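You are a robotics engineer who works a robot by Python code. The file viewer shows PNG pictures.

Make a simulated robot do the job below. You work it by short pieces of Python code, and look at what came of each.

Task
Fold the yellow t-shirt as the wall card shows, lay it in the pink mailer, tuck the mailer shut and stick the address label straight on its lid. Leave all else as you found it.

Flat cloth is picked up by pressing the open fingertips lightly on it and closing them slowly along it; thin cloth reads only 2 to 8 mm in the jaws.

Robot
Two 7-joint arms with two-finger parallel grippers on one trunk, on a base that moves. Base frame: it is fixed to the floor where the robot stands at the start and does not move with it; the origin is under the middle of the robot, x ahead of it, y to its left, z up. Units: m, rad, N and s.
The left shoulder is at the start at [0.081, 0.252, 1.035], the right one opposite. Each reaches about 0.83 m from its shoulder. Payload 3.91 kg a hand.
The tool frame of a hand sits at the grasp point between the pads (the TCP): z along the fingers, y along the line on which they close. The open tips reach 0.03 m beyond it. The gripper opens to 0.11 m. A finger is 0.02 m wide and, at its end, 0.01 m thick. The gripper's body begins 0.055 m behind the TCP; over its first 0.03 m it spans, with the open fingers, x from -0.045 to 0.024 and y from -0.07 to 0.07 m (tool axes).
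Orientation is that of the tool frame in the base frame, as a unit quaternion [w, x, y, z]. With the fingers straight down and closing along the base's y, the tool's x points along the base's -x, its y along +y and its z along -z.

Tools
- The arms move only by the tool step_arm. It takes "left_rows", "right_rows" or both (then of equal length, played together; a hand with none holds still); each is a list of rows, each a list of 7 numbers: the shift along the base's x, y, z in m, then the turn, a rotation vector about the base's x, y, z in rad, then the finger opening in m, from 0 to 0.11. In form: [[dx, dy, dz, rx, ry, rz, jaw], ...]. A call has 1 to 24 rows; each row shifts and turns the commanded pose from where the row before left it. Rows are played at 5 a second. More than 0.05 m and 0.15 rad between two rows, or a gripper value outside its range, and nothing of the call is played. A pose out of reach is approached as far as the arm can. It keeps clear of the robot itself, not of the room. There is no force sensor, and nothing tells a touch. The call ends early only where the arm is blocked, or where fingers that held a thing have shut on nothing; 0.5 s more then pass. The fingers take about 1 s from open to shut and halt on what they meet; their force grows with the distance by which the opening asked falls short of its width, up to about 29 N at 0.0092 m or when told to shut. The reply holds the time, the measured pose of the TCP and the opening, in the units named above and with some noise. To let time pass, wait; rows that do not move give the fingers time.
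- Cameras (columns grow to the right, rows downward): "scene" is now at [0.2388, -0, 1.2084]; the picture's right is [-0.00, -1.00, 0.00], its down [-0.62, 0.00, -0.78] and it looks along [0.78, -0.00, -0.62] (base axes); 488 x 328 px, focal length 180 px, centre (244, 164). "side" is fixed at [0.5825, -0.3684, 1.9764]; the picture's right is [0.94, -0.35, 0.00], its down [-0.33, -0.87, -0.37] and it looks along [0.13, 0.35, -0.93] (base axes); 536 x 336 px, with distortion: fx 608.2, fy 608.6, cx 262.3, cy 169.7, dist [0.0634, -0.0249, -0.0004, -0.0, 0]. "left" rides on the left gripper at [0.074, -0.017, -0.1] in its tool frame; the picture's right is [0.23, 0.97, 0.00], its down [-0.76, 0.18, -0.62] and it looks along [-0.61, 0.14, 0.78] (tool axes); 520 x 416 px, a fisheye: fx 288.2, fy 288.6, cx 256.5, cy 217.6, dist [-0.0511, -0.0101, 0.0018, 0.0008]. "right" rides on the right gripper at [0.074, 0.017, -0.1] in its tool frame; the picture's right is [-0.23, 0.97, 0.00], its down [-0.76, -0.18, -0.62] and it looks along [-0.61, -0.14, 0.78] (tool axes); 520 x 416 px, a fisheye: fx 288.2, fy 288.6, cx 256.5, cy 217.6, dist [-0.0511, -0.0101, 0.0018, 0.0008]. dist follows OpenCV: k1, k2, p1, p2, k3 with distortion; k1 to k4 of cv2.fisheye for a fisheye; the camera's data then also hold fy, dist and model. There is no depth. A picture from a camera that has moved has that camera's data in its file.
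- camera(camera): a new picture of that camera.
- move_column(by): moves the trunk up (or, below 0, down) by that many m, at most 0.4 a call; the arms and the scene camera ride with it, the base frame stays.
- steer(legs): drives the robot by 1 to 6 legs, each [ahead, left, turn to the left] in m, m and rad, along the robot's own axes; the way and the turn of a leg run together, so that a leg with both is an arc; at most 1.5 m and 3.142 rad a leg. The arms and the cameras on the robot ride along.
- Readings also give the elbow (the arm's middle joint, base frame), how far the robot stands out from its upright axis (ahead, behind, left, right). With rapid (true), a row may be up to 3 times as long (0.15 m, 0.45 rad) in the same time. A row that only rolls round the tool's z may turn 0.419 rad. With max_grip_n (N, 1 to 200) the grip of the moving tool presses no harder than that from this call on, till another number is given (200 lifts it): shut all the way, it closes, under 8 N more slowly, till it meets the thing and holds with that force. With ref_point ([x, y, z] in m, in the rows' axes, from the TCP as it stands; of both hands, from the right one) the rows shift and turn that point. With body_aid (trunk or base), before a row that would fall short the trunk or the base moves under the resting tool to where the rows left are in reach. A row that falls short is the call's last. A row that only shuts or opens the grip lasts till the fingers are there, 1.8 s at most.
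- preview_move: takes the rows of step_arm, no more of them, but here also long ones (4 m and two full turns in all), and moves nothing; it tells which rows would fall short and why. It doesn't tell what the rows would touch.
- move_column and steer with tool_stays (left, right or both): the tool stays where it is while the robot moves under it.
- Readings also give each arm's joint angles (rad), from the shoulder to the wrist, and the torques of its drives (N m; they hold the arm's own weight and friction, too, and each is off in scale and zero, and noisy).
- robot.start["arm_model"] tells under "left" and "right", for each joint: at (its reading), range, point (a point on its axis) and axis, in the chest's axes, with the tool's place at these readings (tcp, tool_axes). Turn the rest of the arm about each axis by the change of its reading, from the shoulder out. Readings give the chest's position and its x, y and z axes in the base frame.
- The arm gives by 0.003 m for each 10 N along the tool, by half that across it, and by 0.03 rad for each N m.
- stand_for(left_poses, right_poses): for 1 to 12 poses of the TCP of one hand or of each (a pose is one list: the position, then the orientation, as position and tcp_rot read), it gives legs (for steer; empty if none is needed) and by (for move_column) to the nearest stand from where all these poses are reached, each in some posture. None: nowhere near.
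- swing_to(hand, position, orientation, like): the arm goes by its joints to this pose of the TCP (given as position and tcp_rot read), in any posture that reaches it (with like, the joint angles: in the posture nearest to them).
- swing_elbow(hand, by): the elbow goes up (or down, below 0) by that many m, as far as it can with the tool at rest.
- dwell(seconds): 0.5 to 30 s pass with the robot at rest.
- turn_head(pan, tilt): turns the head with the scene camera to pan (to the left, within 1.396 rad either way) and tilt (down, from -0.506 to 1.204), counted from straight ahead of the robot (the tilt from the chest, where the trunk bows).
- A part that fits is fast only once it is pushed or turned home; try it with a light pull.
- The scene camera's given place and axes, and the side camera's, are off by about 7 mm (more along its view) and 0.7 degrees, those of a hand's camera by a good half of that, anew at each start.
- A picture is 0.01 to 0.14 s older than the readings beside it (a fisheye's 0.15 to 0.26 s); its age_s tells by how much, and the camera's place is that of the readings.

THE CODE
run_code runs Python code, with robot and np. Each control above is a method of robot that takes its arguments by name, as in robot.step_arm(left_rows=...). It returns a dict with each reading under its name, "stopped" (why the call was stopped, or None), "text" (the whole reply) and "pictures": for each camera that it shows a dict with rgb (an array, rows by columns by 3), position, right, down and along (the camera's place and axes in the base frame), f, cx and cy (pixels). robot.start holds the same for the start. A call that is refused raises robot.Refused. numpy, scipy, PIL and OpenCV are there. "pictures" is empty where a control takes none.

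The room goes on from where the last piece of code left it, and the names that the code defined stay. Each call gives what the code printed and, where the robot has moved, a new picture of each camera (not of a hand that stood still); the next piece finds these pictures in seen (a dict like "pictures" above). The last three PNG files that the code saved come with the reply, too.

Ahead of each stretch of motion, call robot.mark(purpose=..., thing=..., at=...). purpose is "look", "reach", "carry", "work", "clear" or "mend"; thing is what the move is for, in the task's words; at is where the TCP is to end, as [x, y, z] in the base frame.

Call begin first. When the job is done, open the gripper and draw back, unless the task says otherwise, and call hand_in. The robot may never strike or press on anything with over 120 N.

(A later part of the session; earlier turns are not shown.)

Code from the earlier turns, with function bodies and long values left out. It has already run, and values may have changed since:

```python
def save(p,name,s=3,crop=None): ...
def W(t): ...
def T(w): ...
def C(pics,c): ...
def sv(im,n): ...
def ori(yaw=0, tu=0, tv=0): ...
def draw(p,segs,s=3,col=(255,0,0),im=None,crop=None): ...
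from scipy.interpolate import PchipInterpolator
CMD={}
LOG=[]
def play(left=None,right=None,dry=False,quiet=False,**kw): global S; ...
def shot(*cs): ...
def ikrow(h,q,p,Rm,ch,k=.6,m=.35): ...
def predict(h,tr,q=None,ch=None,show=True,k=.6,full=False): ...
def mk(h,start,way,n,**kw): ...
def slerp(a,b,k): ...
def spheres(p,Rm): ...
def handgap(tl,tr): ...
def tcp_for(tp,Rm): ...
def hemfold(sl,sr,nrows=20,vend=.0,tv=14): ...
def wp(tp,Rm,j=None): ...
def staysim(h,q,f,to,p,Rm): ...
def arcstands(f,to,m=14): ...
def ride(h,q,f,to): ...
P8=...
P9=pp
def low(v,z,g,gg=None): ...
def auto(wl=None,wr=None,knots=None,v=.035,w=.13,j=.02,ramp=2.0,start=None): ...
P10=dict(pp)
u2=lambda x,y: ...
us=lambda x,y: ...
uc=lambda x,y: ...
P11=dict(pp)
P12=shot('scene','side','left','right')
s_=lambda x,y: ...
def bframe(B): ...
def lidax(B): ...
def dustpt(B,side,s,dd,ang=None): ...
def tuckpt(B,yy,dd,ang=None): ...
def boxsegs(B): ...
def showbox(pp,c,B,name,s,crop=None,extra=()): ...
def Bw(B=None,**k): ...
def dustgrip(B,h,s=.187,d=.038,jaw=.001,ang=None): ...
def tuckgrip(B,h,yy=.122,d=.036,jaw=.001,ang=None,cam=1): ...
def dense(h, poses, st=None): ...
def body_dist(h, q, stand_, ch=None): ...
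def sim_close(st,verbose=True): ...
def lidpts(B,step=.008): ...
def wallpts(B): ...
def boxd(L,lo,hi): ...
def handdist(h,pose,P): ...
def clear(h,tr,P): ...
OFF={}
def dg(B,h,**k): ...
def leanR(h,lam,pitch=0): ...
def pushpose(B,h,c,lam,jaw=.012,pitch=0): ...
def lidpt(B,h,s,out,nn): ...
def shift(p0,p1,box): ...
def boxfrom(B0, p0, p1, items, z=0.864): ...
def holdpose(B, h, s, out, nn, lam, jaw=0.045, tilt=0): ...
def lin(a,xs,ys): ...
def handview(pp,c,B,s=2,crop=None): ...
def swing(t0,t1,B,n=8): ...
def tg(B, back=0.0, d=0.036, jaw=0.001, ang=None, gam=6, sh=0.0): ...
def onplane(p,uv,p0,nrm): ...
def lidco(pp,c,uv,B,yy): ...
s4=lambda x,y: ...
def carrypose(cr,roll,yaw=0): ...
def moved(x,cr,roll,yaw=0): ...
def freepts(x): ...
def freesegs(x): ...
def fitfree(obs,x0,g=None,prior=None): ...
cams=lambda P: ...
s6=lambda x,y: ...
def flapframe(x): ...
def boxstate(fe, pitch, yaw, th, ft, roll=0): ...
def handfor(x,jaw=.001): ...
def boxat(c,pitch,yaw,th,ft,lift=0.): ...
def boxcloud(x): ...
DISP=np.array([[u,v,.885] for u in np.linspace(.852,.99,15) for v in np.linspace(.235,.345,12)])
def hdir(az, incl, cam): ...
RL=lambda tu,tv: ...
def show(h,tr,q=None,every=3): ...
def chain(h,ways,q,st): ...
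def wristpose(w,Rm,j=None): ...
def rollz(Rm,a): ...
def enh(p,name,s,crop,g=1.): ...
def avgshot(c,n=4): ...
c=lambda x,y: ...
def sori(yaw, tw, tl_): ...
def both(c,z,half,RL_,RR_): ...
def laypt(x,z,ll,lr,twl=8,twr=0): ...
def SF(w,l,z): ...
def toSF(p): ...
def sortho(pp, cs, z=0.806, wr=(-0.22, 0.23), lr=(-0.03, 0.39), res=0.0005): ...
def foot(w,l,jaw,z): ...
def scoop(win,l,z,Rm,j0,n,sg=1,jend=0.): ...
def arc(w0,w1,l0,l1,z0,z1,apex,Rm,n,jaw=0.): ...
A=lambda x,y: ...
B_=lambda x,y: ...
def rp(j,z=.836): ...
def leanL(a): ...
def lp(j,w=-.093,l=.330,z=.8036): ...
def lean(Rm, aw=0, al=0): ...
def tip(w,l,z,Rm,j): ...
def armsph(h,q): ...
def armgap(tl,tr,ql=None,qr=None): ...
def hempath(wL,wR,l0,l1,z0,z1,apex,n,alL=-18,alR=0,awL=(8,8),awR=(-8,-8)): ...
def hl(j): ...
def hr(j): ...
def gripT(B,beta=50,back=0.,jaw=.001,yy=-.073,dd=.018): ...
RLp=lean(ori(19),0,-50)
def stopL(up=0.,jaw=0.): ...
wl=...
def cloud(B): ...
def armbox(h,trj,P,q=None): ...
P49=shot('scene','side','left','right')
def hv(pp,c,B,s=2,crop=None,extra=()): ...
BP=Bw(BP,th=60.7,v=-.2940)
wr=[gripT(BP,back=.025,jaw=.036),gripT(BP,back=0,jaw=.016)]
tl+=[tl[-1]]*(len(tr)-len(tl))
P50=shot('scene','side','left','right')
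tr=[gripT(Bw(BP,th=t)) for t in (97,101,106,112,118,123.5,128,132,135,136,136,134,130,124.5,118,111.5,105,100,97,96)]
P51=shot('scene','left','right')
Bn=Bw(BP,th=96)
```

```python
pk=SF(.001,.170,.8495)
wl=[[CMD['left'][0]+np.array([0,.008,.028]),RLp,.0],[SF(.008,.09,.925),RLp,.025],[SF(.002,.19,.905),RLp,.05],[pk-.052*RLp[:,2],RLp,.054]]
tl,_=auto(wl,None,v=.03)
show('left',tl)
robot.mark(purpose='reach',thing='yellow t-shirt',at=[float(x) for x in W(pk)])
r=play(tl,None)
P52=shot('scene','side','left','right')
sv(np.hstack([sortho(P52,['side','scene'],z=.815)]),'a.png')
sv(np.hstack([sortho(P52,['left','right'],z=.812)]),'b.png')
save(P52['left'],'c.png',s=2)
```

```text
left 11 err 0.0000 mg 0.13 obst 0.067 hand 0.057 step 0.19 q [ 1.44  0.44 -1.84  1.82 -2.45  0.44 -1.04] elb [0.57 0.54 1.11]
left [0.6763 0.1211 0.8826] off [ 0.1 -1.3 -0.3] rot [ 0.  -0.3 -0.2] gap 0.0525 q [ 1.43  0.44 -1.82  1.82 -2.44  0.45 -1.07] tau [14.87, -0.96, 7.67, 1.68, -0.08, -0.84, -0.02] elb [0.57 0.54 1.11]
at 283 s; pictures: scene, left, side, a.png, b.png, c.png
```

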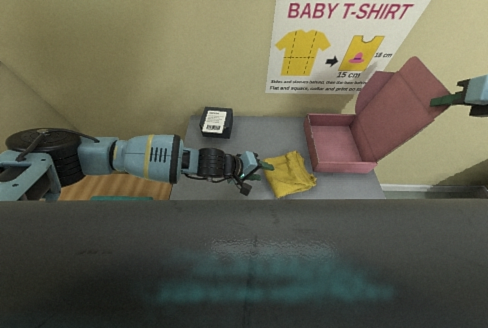

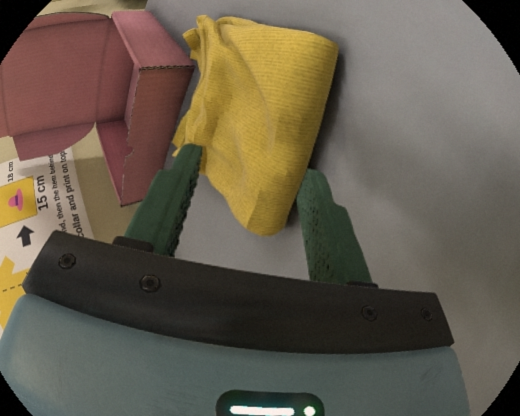

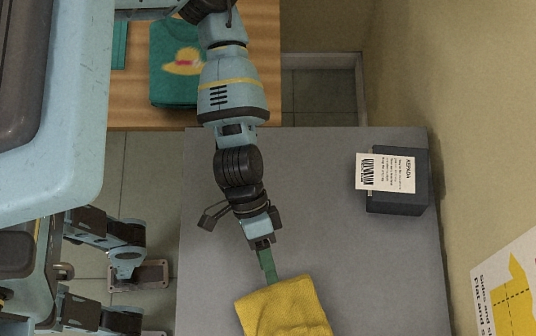

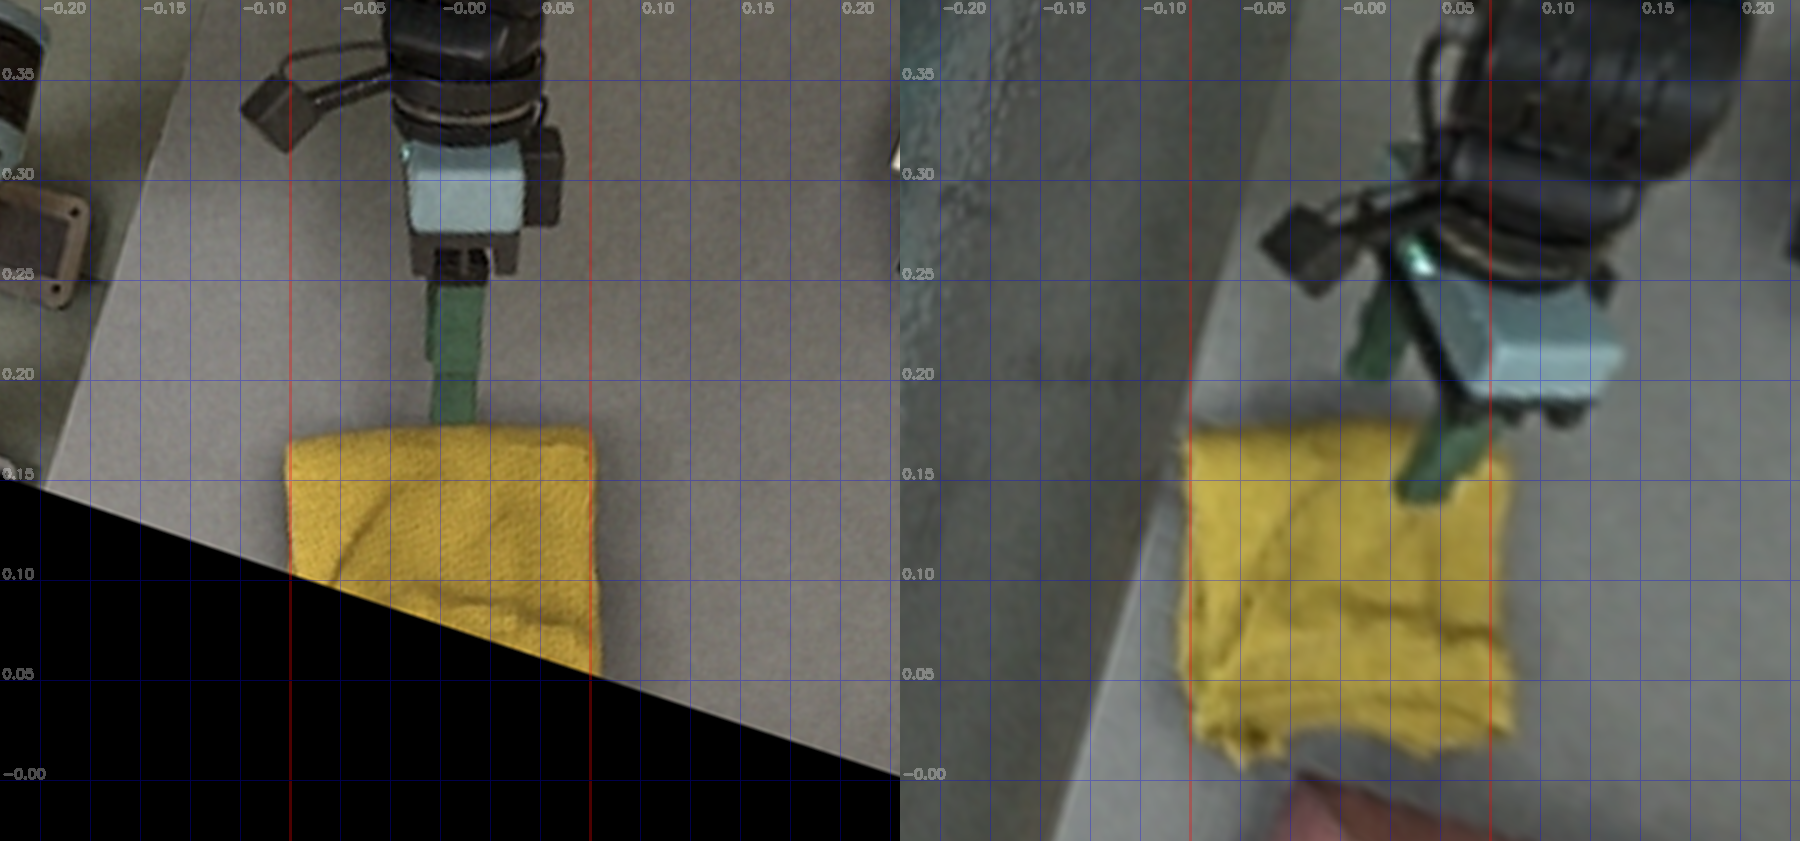

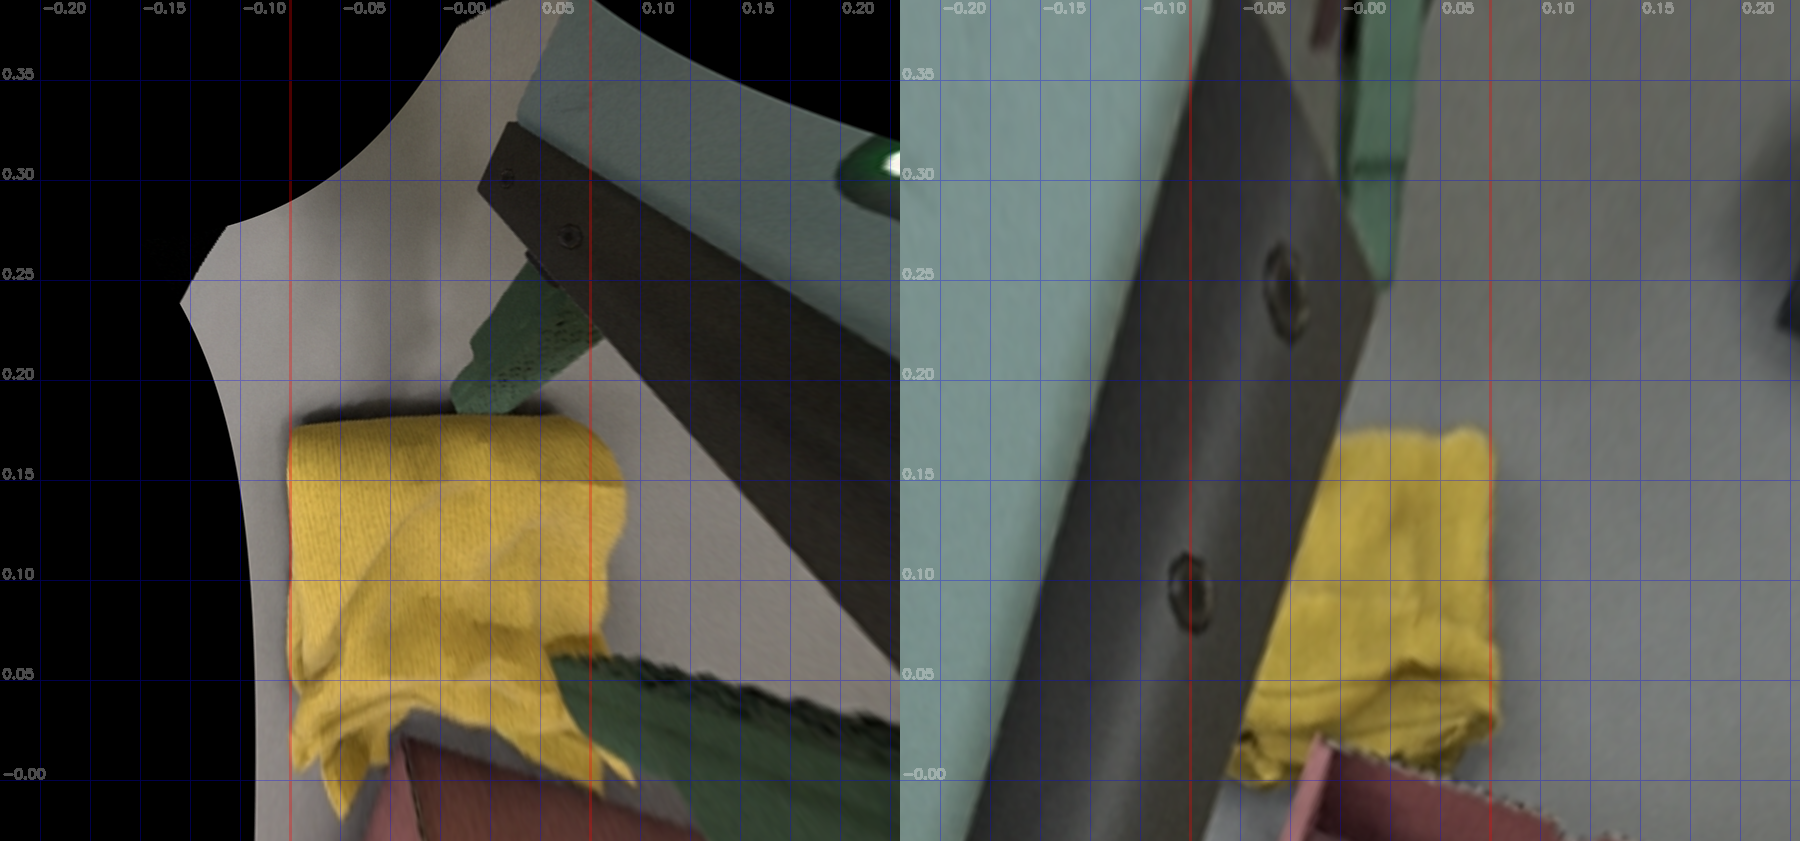

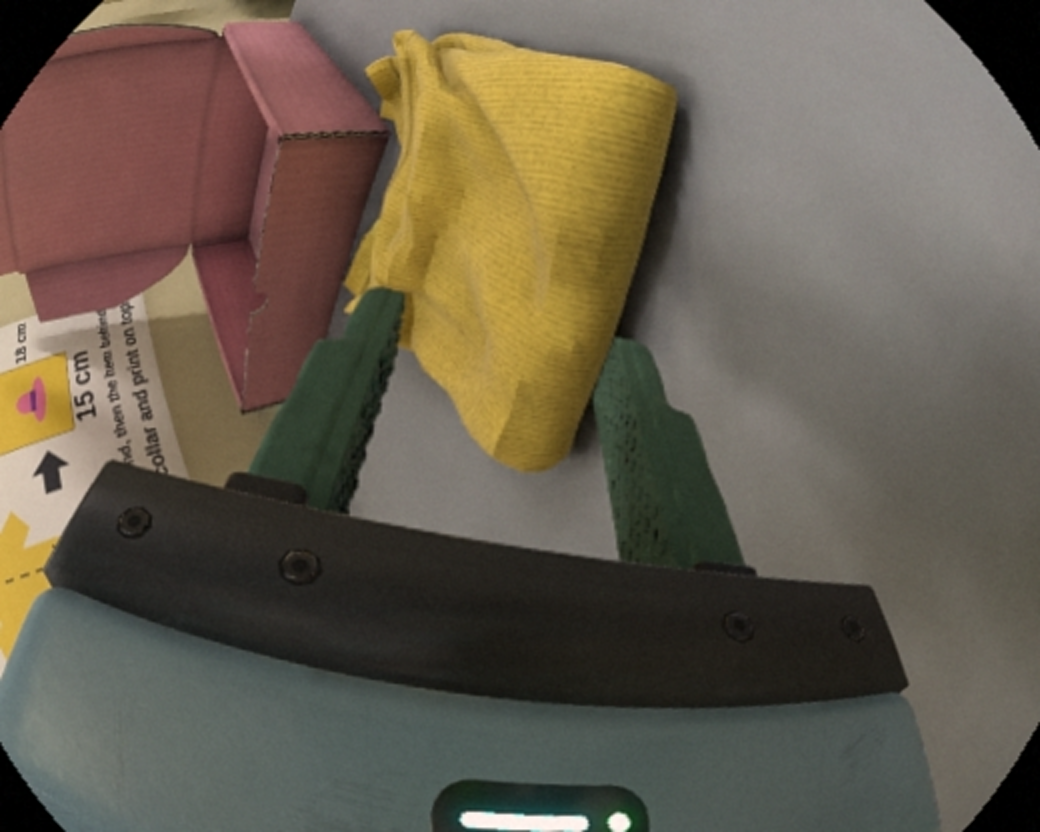

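```python
wl=[[SF(.001,.193,.858),RLp,.054],[SF(.001,.181,.8500),RLp,.054],[SF(.001,.170,.8495),RLp,.054]]
tl,_=auto(wl,None,v=.012)
for k in range(1,9):
    j=.054*(1-k/8); je=max(j,.008)
    tl.append([SF(.001,.170-.003*k/8,.8495-(.054-je)/2*.75),RLp,float(j)])
tl+=[tl[-1]]
r=play(tl,None)
P53=shot('scene','side','left')
save(P53['left'],'c.png',s=2)
save(P53['scene'],'b.png',s=7,crop=(220,125,350,210))
```

```text
left [0.6906 0.0813 0.8323] off [ 0.4 -0.5  0. ] rot [ 0.1 -0.3 -0. ] gap 0.0041 q [ 1.35  0.28 -1.85  1.58 -2.45  0.36 -1.08] tau [14.82, -1.86, 7.34, 1.44, -0.01, -0.89, -0.15] elb [0.57 0.49 1.08]
at 288 s; pictures: scene, left, side, c.png, b.png
```

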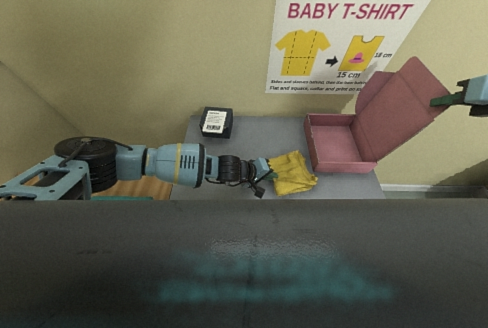

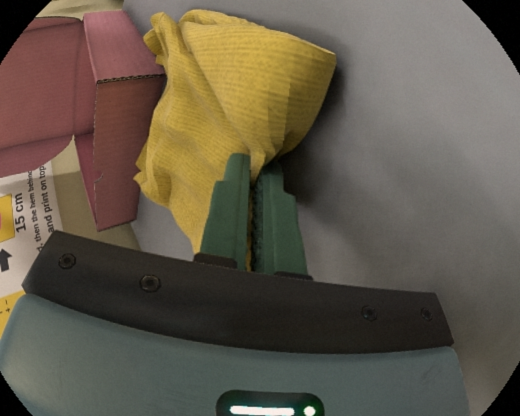

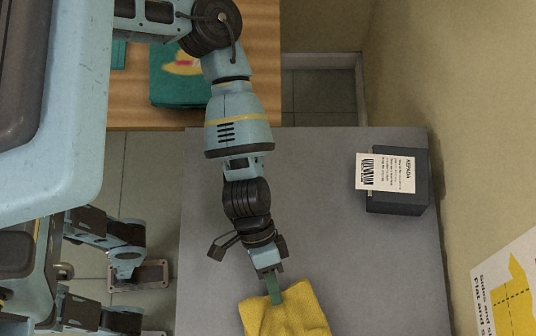

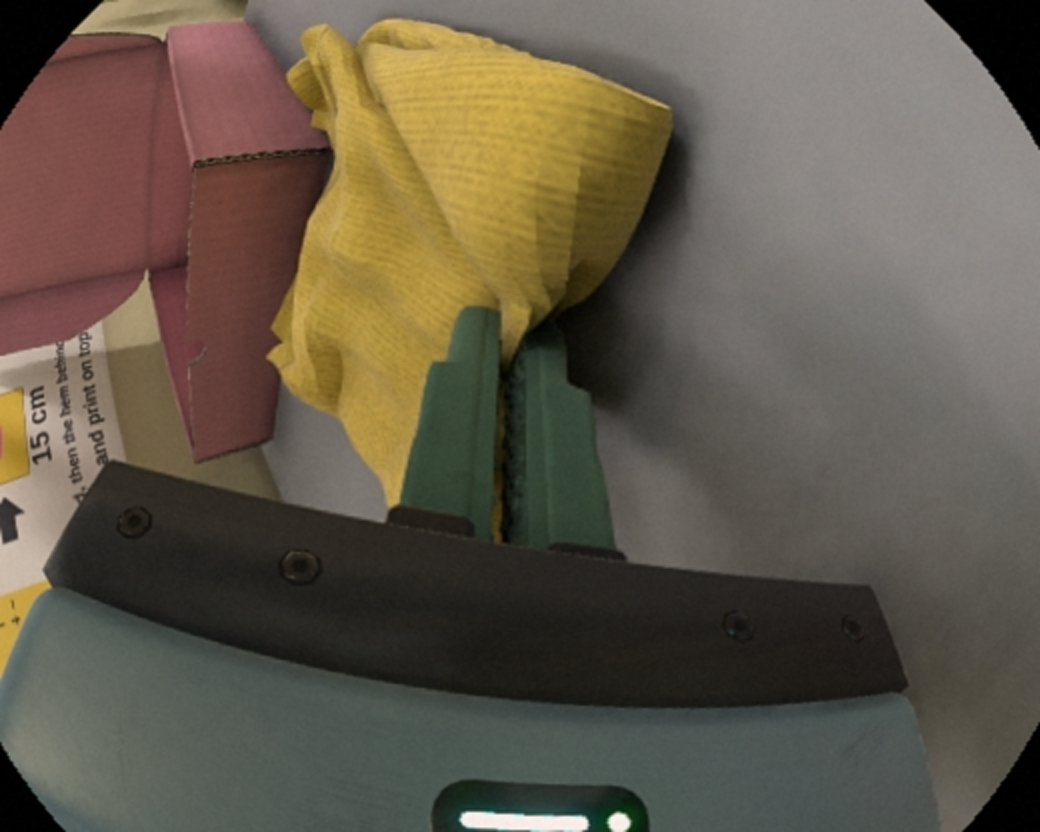

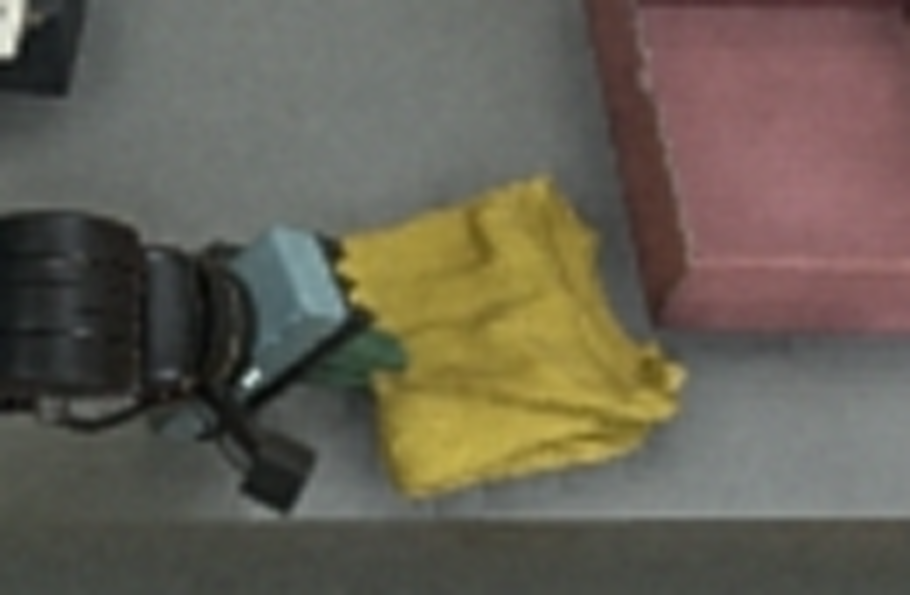

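```python
wl=[[SF(.001,.163,.875),lean(ori(19),0,-42),0.],[SF(.001,.14,.96),lean(ori(19),0,-20),0.],[SF(-.005,.15,1.05),lean(ori(14),0,-4),0.],[np.array([.635,.20,1.09]),ori(5),0.],[np.array([.60,.30,1.09]),ori(0),0.]]
tl,_=auto(wl,None,v=.024)
show('left',tl)
robot.mark(purpose='carry',thing='yellow t-shirt',at=[float(x) for x in W(np.array([.65,.175,.87]))])
r=play(tl,None)
P54=shot('scene','side','left','right')
save(P54['left'],'c.png',s=2)
save(P54['right'],'b.png',s=2)
save(P54['scene'],'a.png',s=5,crop=(120,60,330,215))
```

```text
left 22 err 0.0000 mg 0.29 obst 0.155 hand 0.137 step 0.18 q [ 2.18  0.63 -1.8   2.22 -1.34  1.39 -1.64] elb [0.55 0.6  1.33]
left [0.6005 0.2994 1.0901] off [ 0.5 -0.6  0.1] rot [-0.2 -0.  -0.2] gap 0.0038 q [ 2.17  0.63 -1.79  2.22 -1.34  1.4  -1.64] tau [14.35, -1.5, 7.01, -3.27, 0.25, -0.11, -0.18] elb [0.55 0.6  1.33]
at 295 s; pictures: scene, left, side, c.png, b.png, a.png
```

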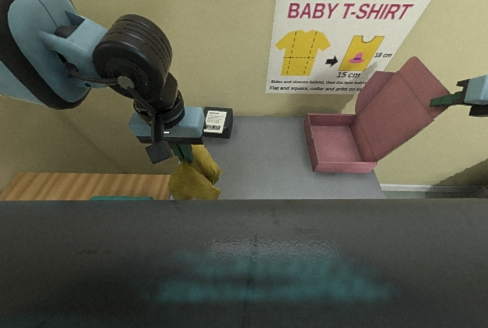

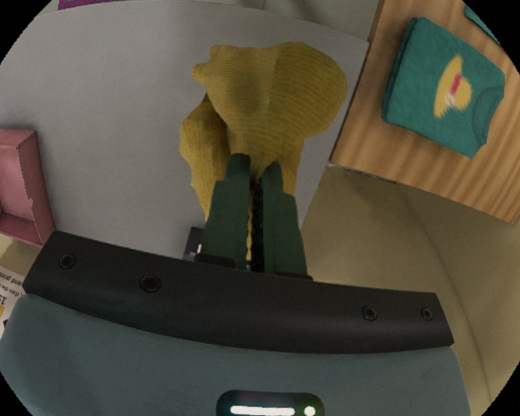

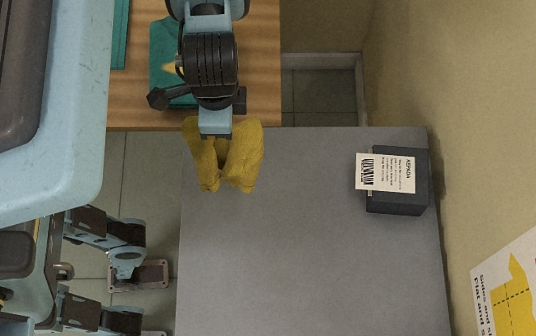

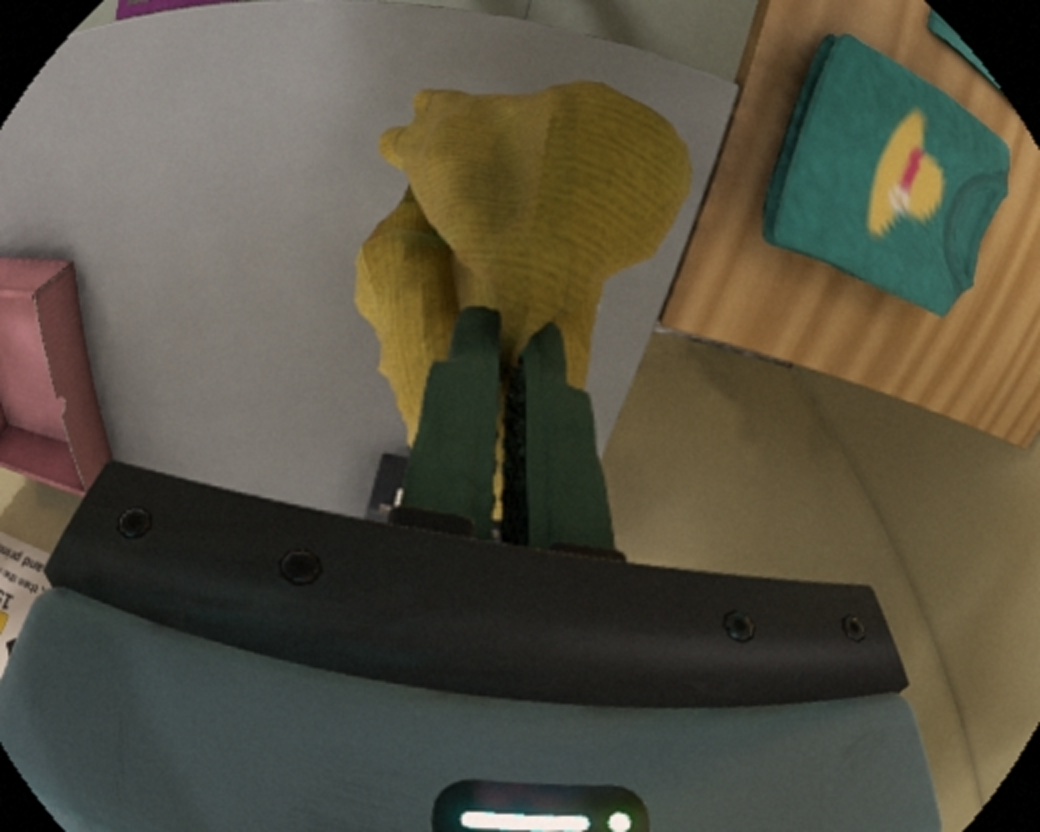

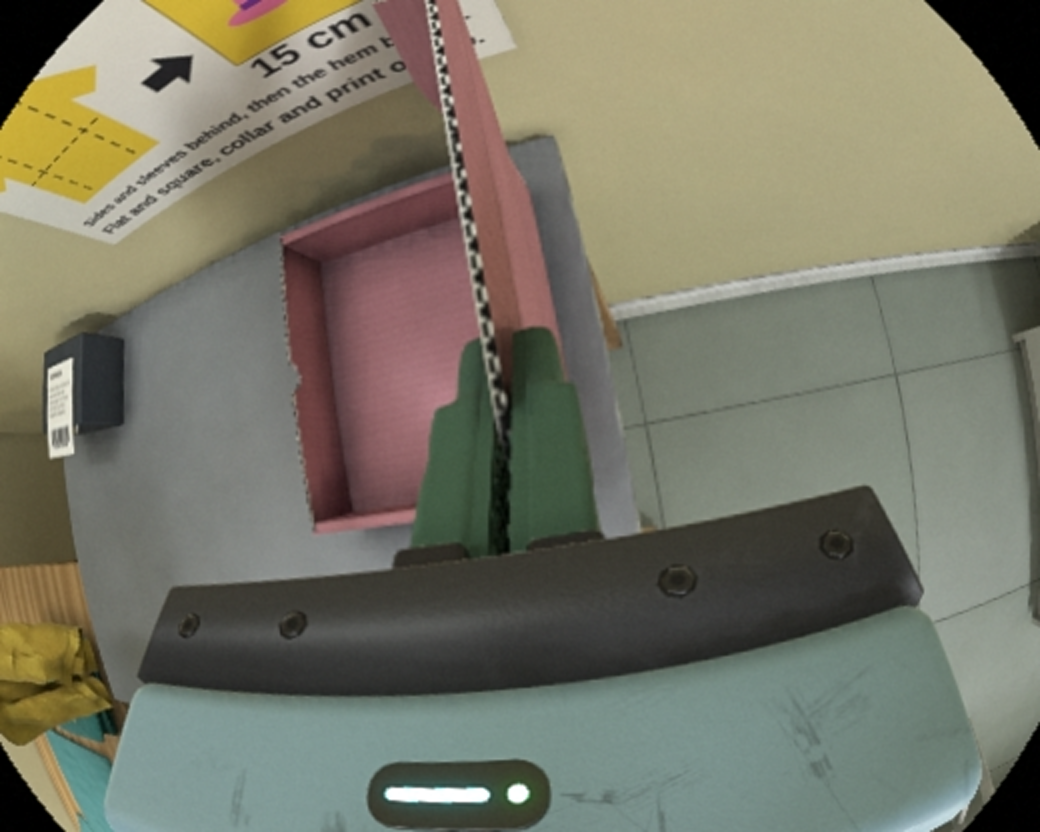

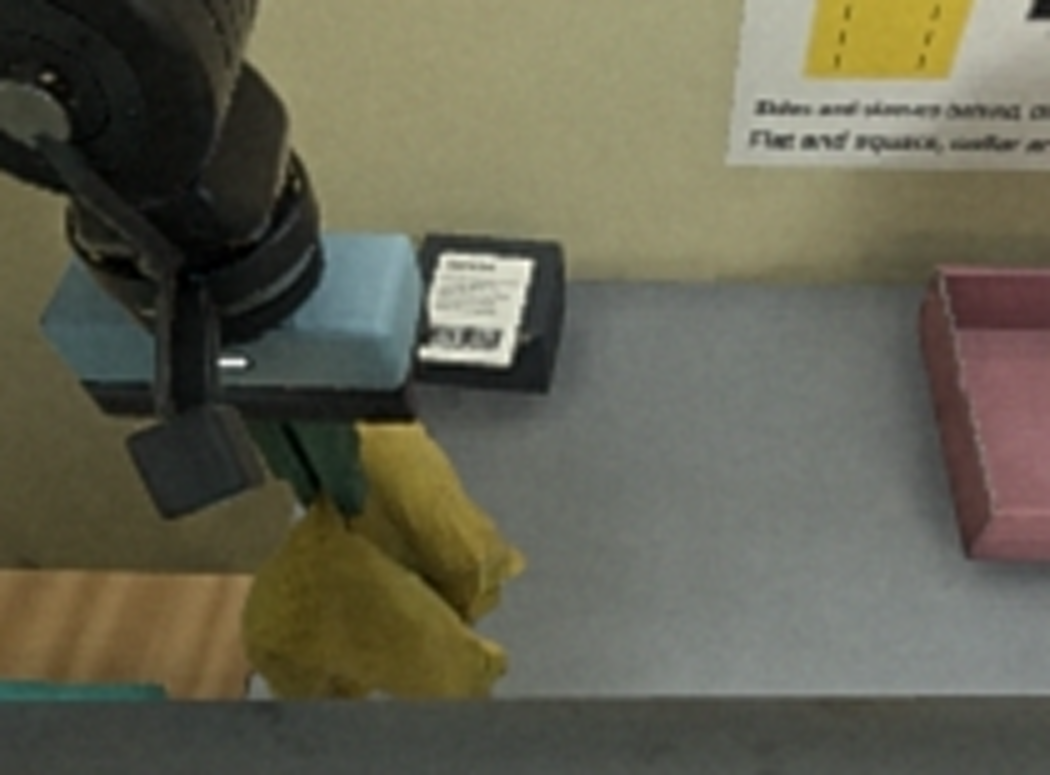

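```python
ps=avgshot('side',5); pr_=avgshot('right',5)
from PIL import Image
def cr(p,box,s): return np.array(Image.fromarray(np.asarray(p['rgb']).astype('uint8')).crop(box).resize(((box[2]-box[0])*s,(box[3]-box[1])*s),Image.BICUBIC))
a_=cr(ps,(160,90,290,210),6); b_=cr(pr_,(0,290,90,410),6)
sv(np.hstack([a_,b_]),'a.png')
for i in (27,28,29,30): print(i,LOG[i]['pictures'].keys())
ims=[]
for i in (28,29,30):
    pp=LOG[i]['pictures']
    if 'side' in pp: ims.append(cr(pp['side'],(150,90,330,300),3))
if ims: sv(np.hstack(ims),'b.png')
ims=[]
for i in (28,29,30):
    pp=LOG[i]['pictures']
    if 'right' in pp: ims.append(cr(pp['right'],(0,0,520,416),1))
if ims: sv(np.hstack(ims),'c.png')
```

```text
27 dict_keys([])
28 dict_keys([])
29 dict_keys([])
30 dict_keys([])
at 295 s; pictures: a.png
```

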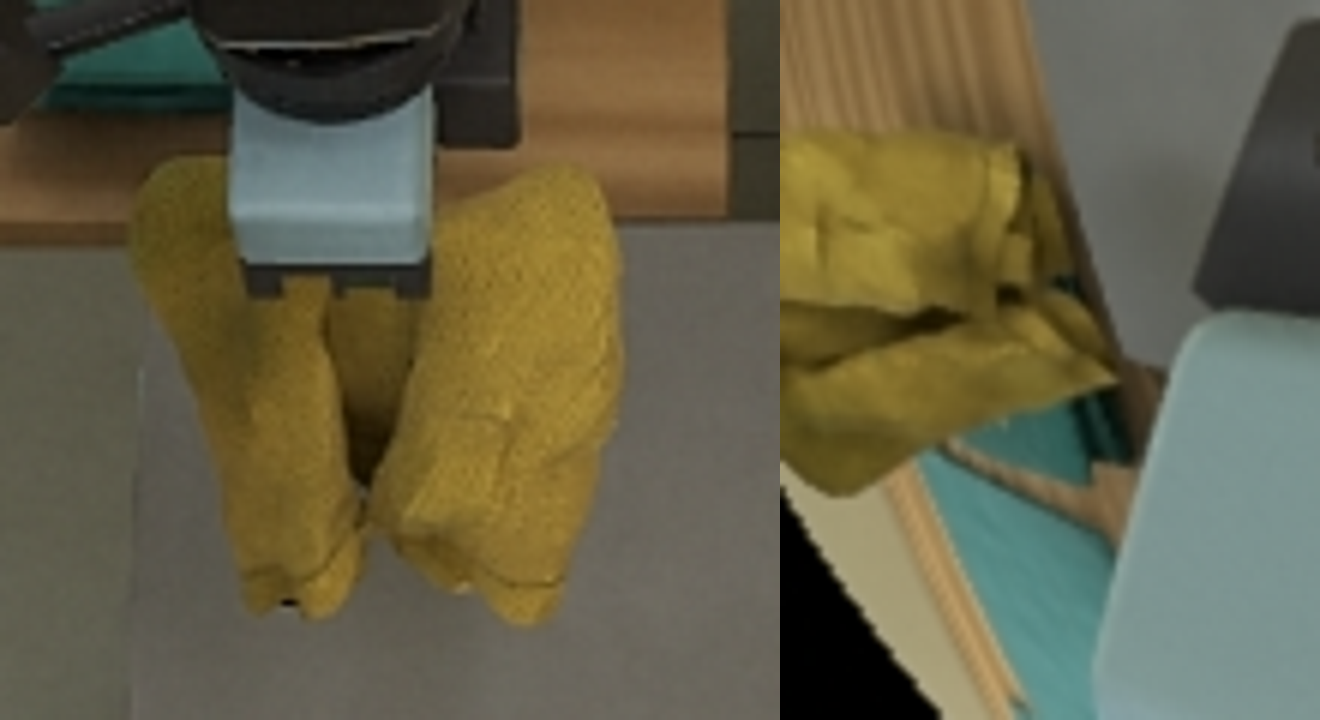

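```python
for i in range(0,30):
    P=globals().get('P%d'%i)
    if isinstance(P,dict):
        print(i,{k:np.round(T(np.array(v['position'])),2).tolist() for k,v in P.items() if k in('left','right')}, [k for k in P])
```

```text
0 {'right': [0.35, -0.07, 1.11], 'left': [0.32, 0.29, 1.09]} ['scene', 'right', 'left', 'side']
1 {} ['scene']
2 {} ['scene', 'side']
3 {'right': [0.49, -0.24, 1.02], 'left': [0.47, -0.07, 1.05]} ['scene', 'right', 'left', 'side']
4 {'left': [0.63, -0.07, 0.93], 'right': [0.72, -0.24, 0.97]} ['left', 'right', 'side', 'scene']
5 {'left': [0.74, -0.13, 1.04], 'right': [0.76, -0.18, 1.05]} ['left', 'right', 'scene']
6 {'left': [0.81, -0.25, 1.04], 'right': [0.82, -0.31, 1.04]} ['left', 'right', 'scene', 'side']
7 {'left': [0.87, -0.0, 0.99], 'right': [0.58, -0.0, 0.99]} ['left', 'right', 'side', 'scene']
8 {'right': [0.8, -0.25, 0.93], 'left': [0.68, -0.09, 1.19]} ['right', 'left']
9 {'left': [0.55, 0.22, 1.19], 'right': [0.8, -0.25, 0.93]} ['left', 'right', 'side', 'scene']
10 {'right': [0.58, 0.16, 1.03]} ['right', 'scene', 'side']
11 {'right': [0.67, 0.26, 0.94]} ['right', 'scene', 'side']
12 {'left': [0.61, 0.44, 1.2], 'right': [0.67, 0.26, 0.94]} ['scene', 'side', 'left', 'right']
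13 {'left': [0.77, 0.32, 1.2], 'right': [0.77, 0.17, 1.2]} ['scene', 'side', 'left', 'right']
14 {'left': [0.77, 0.33, 1.15], 'right': [0.78, 0.17, 1.15]} ['scene', 'side', 'left', 'right']
15 {'left': [0.79, 0.38, 1.15], 'right': [0.79, 0.12, 1.15]} ['scene', 'side', 'left', 'right']
16 {'left': [0.79, 0.38, 1.15], 'right': [0.8, 0.12, 1.15]} ['scene', 'side', 'left', 'right']
17 {'left': [0.78, 0.49, 1.04], 'right': [0.79, 0.0, 1.04]} ['scene', 'side', 'left', 'right']
18 {'left': [0.67, 0.48, 1.03], 'right': [0.68, 0.01, 1.02]} ['scene', 'side', 'left', 'right']
19 {'left': [0.6, 0.46, 0.99], 'right': [0.62, 0.01, 0.97]} ['scene', 'side', 'left', 'right']
20 {'left': [0.6, 0.49, 0.99], 'right': [0.62, -0.02, 0.91]} ['scene', 'side', 'left', 'right']
21 {'left': [0.6, 0.49, 0.99], 'right': [0.6, 0.02, 0.91]} ['scene', 'side', 'left', 'right']
22 {'left': [0.6, 0.49, 0.99], 'right': [0.6, 0.02, 0.97]} ['scene', 'side', 'left', 'right']
23 {'left': [0.6, 0.49, 0.99], 'right': [0.6, 0.02, 0.97]} ['scene', 'side', 'left', 'right']
24 {'left': [0.6, 0.49, 0.99], 'right': [0.65, -0.31, 1.06]} ['scene', 'side', 'left', 'right']
25 {'left': [0.6, 0.49, 0.99], 'right': [0.66, -0.41, 1.01]} ['scene', 'side', 'left', 'right']
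26 {'left': [0.6, 0.49, 0.99], 'right': [0.66, -0.38, 1.0]} ['scene', 'side', 'left', 'right']
27 {'left': [0.6, 0.49, 0.99], 'right': [0.63, -0.21, 1.0]} ['scene', 'side', 'left', 'right']
28 {'left': [0.63, 0.28, 0.96], 'right': [0.63, 0.0, 0.98]} ['scene', 'side', 'left', 'right']
29 {'left': [0.6, 0.29, 1.03], 'right': [0.63, 0.0, 0.98]} ['scene', 'side', 'left', 'right']
at 295 s; pictures: none, as the robot has not moved
```

```python
sv(np.hstack([cr(P9['side'],(150,90,350,330),3),cr(P10['side'],(150,90,350,330),3),cr(P12['side'],(150,90,350,330),3)]),'a.png')
sv(np.hstack([cr(P10['right'],(60,0,460,300),2),cr(P11['right'],(60,0,460,300),2)]),'b.png')
sv(np.hstack([cr(P9['right'],(60,0,460,300),2),cr(P8['right'],(60,0,460,300),2)]),'c.png')
```

```text
at 295 s; pictures: a.png, b.png, c.png
```

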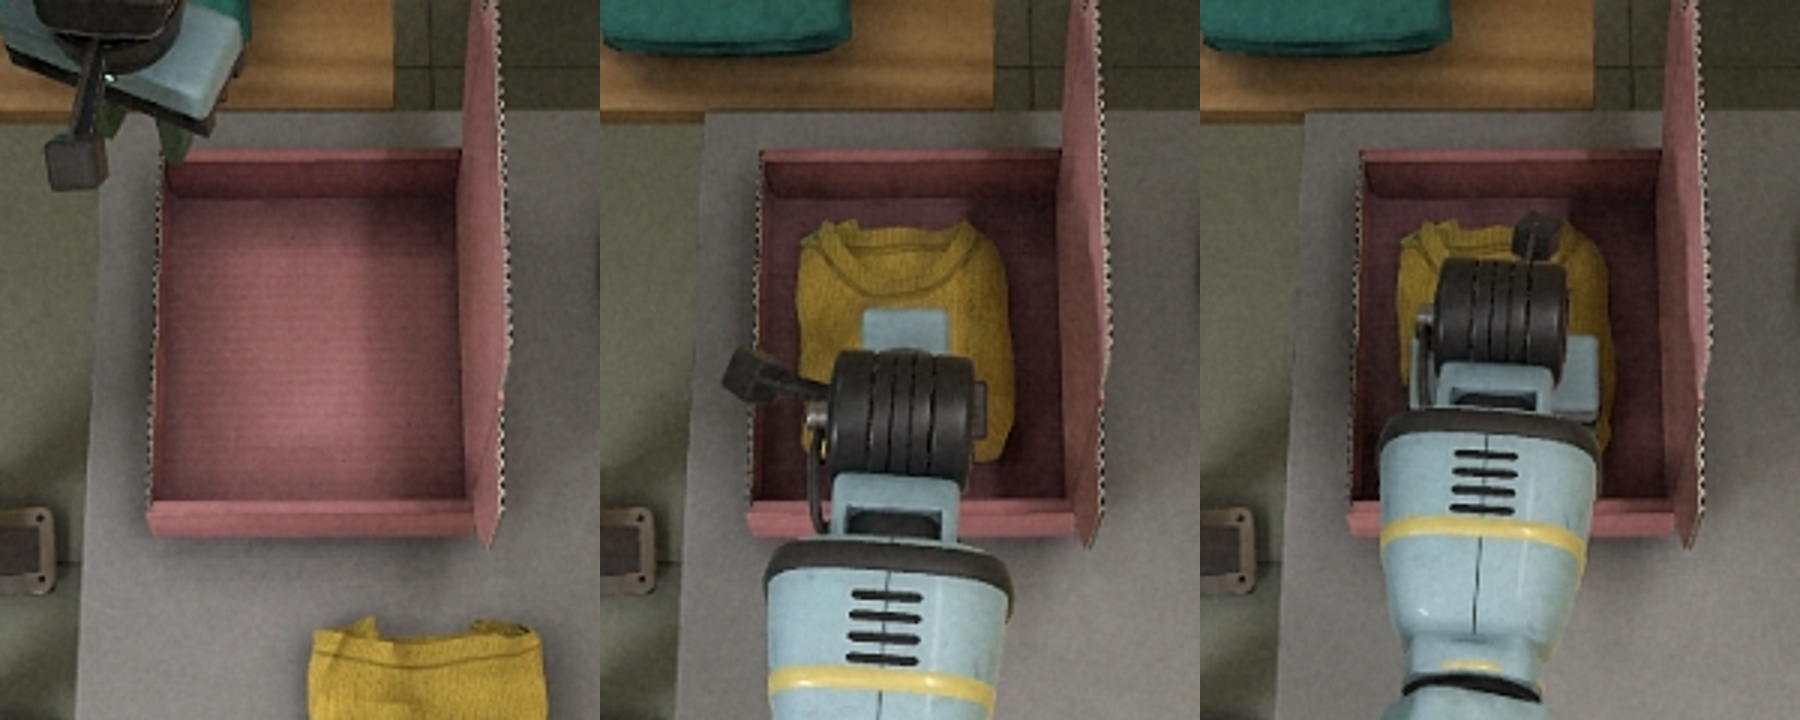

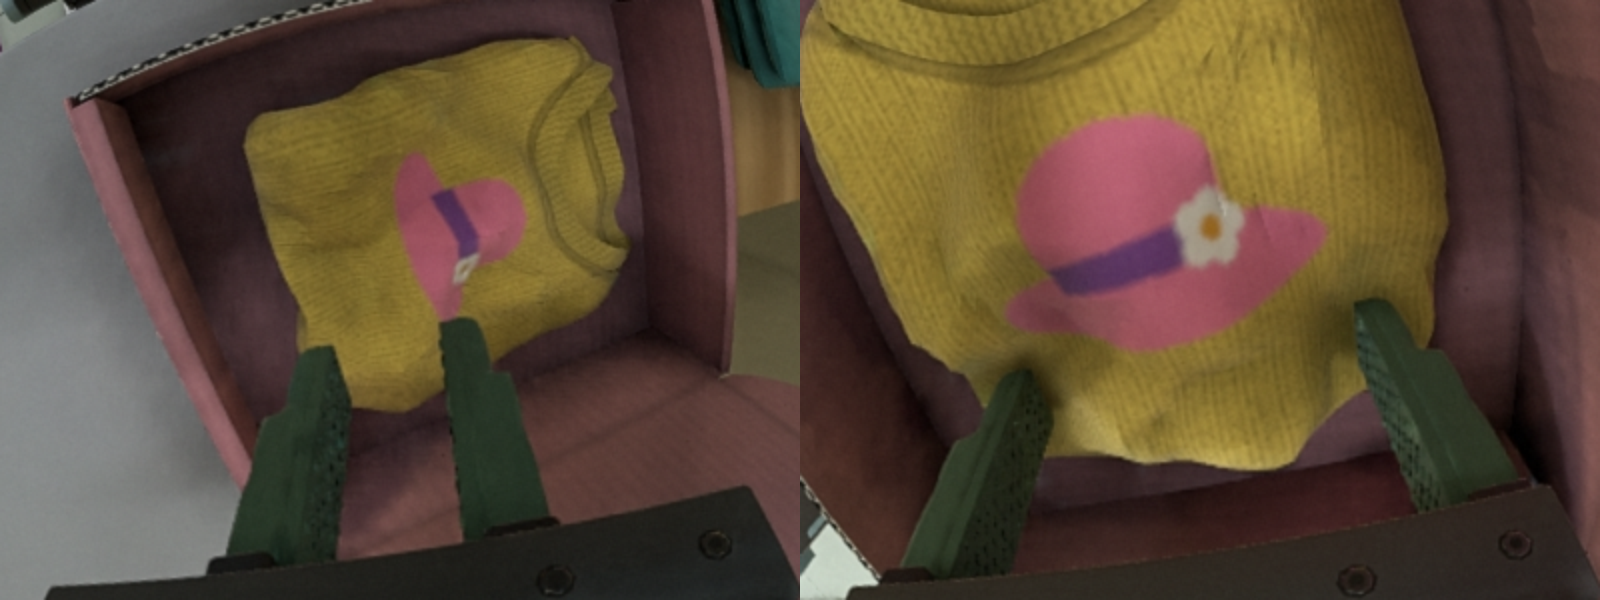

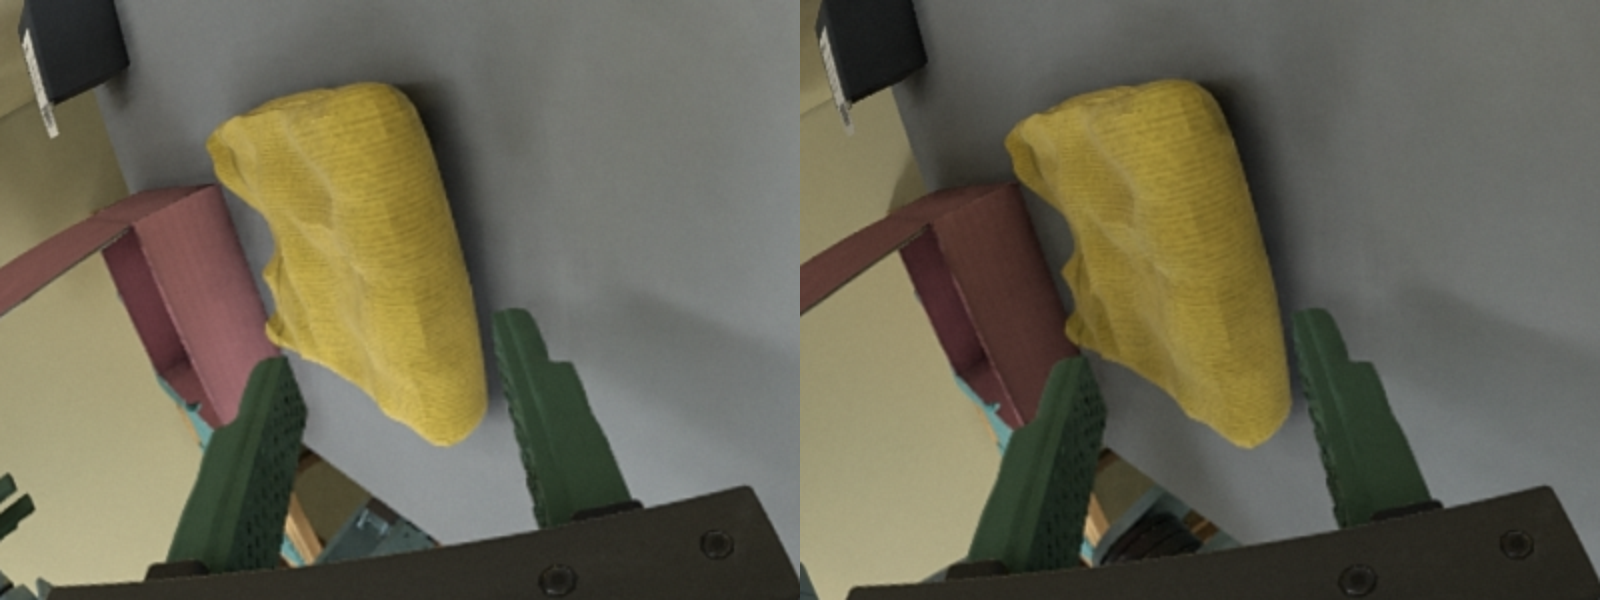

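```python
def Bc(c,yaw,th=96,dz=0.):
    y=np.radians(yaw); return Bw(BP,u=c[0]+.10075*np.cos(y),v=c[1]+.10075*np.sin(y),yaw=yaw,th=th,z=.864+dz)
c0=(BP['u'],BP['v']+.10075)
keys=[(c0,-90,0.),((.845,-.165),-87,.004),((.80,-.07),-66,.004),((.735,.05),-36,.004),((.675,.17),-9,.004),((.652,.238),0,.003),((.6517,.245),0,0.)]
K=np.array([[k[0][0],k[0][1],k[1],k[2]] for k in keys])
dd_=np.r_[0,np.cumsum(np.hypot(np.hypot(*np.diff(K[:,:2],axis=0).T),np.radians(np.diff(K[:,2]))*.12)+.004)]
fI=PchipInterpolator(dd_,K); N=30
ss=np.linspace(0,1,N+1)[1:]; ss=ss-np.sin(2*np.pi*ss)/(2*np.pi)*.75
Bs=[Bc(x[:2],x[2],96,x[3]) for x in fI(ss*dd_[-1])]
tr=[gripT(b) for b in Bs]
show('right',tr)
cl=[cloud(b) for b in Bs]
print('u range',min(c[:,0].min() for c in cl).round(3),max(c[:,0].max() for c in cl).round(3),'v',min(c[:,1].min() for c in cl).round(3),max(c[:,1].max() for c in cl).round(3))
print('disp',min(np.linalg.norm(c[::5,None]-np.array(DISP)[None],axis=2).min() for c in cl[-12:]))
tl=[CMD['left']]*N
print(armgap(tl,tr)[0].min(), [handdist('left',CMD['left'],c).min() for c in cl[-4:]], armbox('left',tl[-3:],cl[-1]))
print(np.round([np.linalg.norm(tr[i+1][0]-tr[i][0]) for i in range(N-1)],3))
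```

```text
right 30 err 0.0001 mg 0.56 obst 0.045 hand -0.002 step 0.10 q [ 1.94  0.54 -1.71  1.53 -0.95  0.98 -0.69] elb [ 0.61 -0.22  1.27]
u range 0.551 0.978 v -0.317 0.37
disp 0.03506941054616867
0.146 [np.float64(0.1369), np.float64(0.1366), np.float64(0.1366), np.float64(0.1369)] [0.161 0.161 0.161]
[0.004 0.005 0.006 0.007 0.008 0.009 0.011 0.013 0.015 0.017 0.02  0.022 0.025 0.027 0.029 0.03  0.031 0.03  0.029 0.026 0.024 0.022 0.019 0.015 0.01  0.007
 0.005 0.004 0.003]
at 295 s; pictures: none, as the robot has not moved
```

```python
robot.mark(purpose='mend',thing='pink mailer',at=[float(x) for x in W(tr[-1][0])])
r=play(None,tr)
P55=shot('scene','side','left','right')
B1=Bs[-1]
sv(handview(P55,'right',B1),'b.png')
sv(draw(C(P55,'side'),boxsegs(B1),s=4,crop=(150,70,430,300)),'a.png')
sv(draw(C(P55,'scene'),boxsegs(B1),s=5,crop=(120,40,330,210)),'c.png')
```

```text
right [0.7811 0.1464 1.1041] off [ 0.6 -1.8  1.4] rot [0.4 0.1 0.1] gap 0.0022 q [ 1.96  0.54 -1.74  1.53 -0.91  0.96 -0.72] tau [23.02, 1.67, 3.5, -0.78, 0.09, -0.16, 0.13] elb [ 0.61 -0.22  1.27]
at 303 s; pictures: scene, right, side, b.png, a.png, c.png
```

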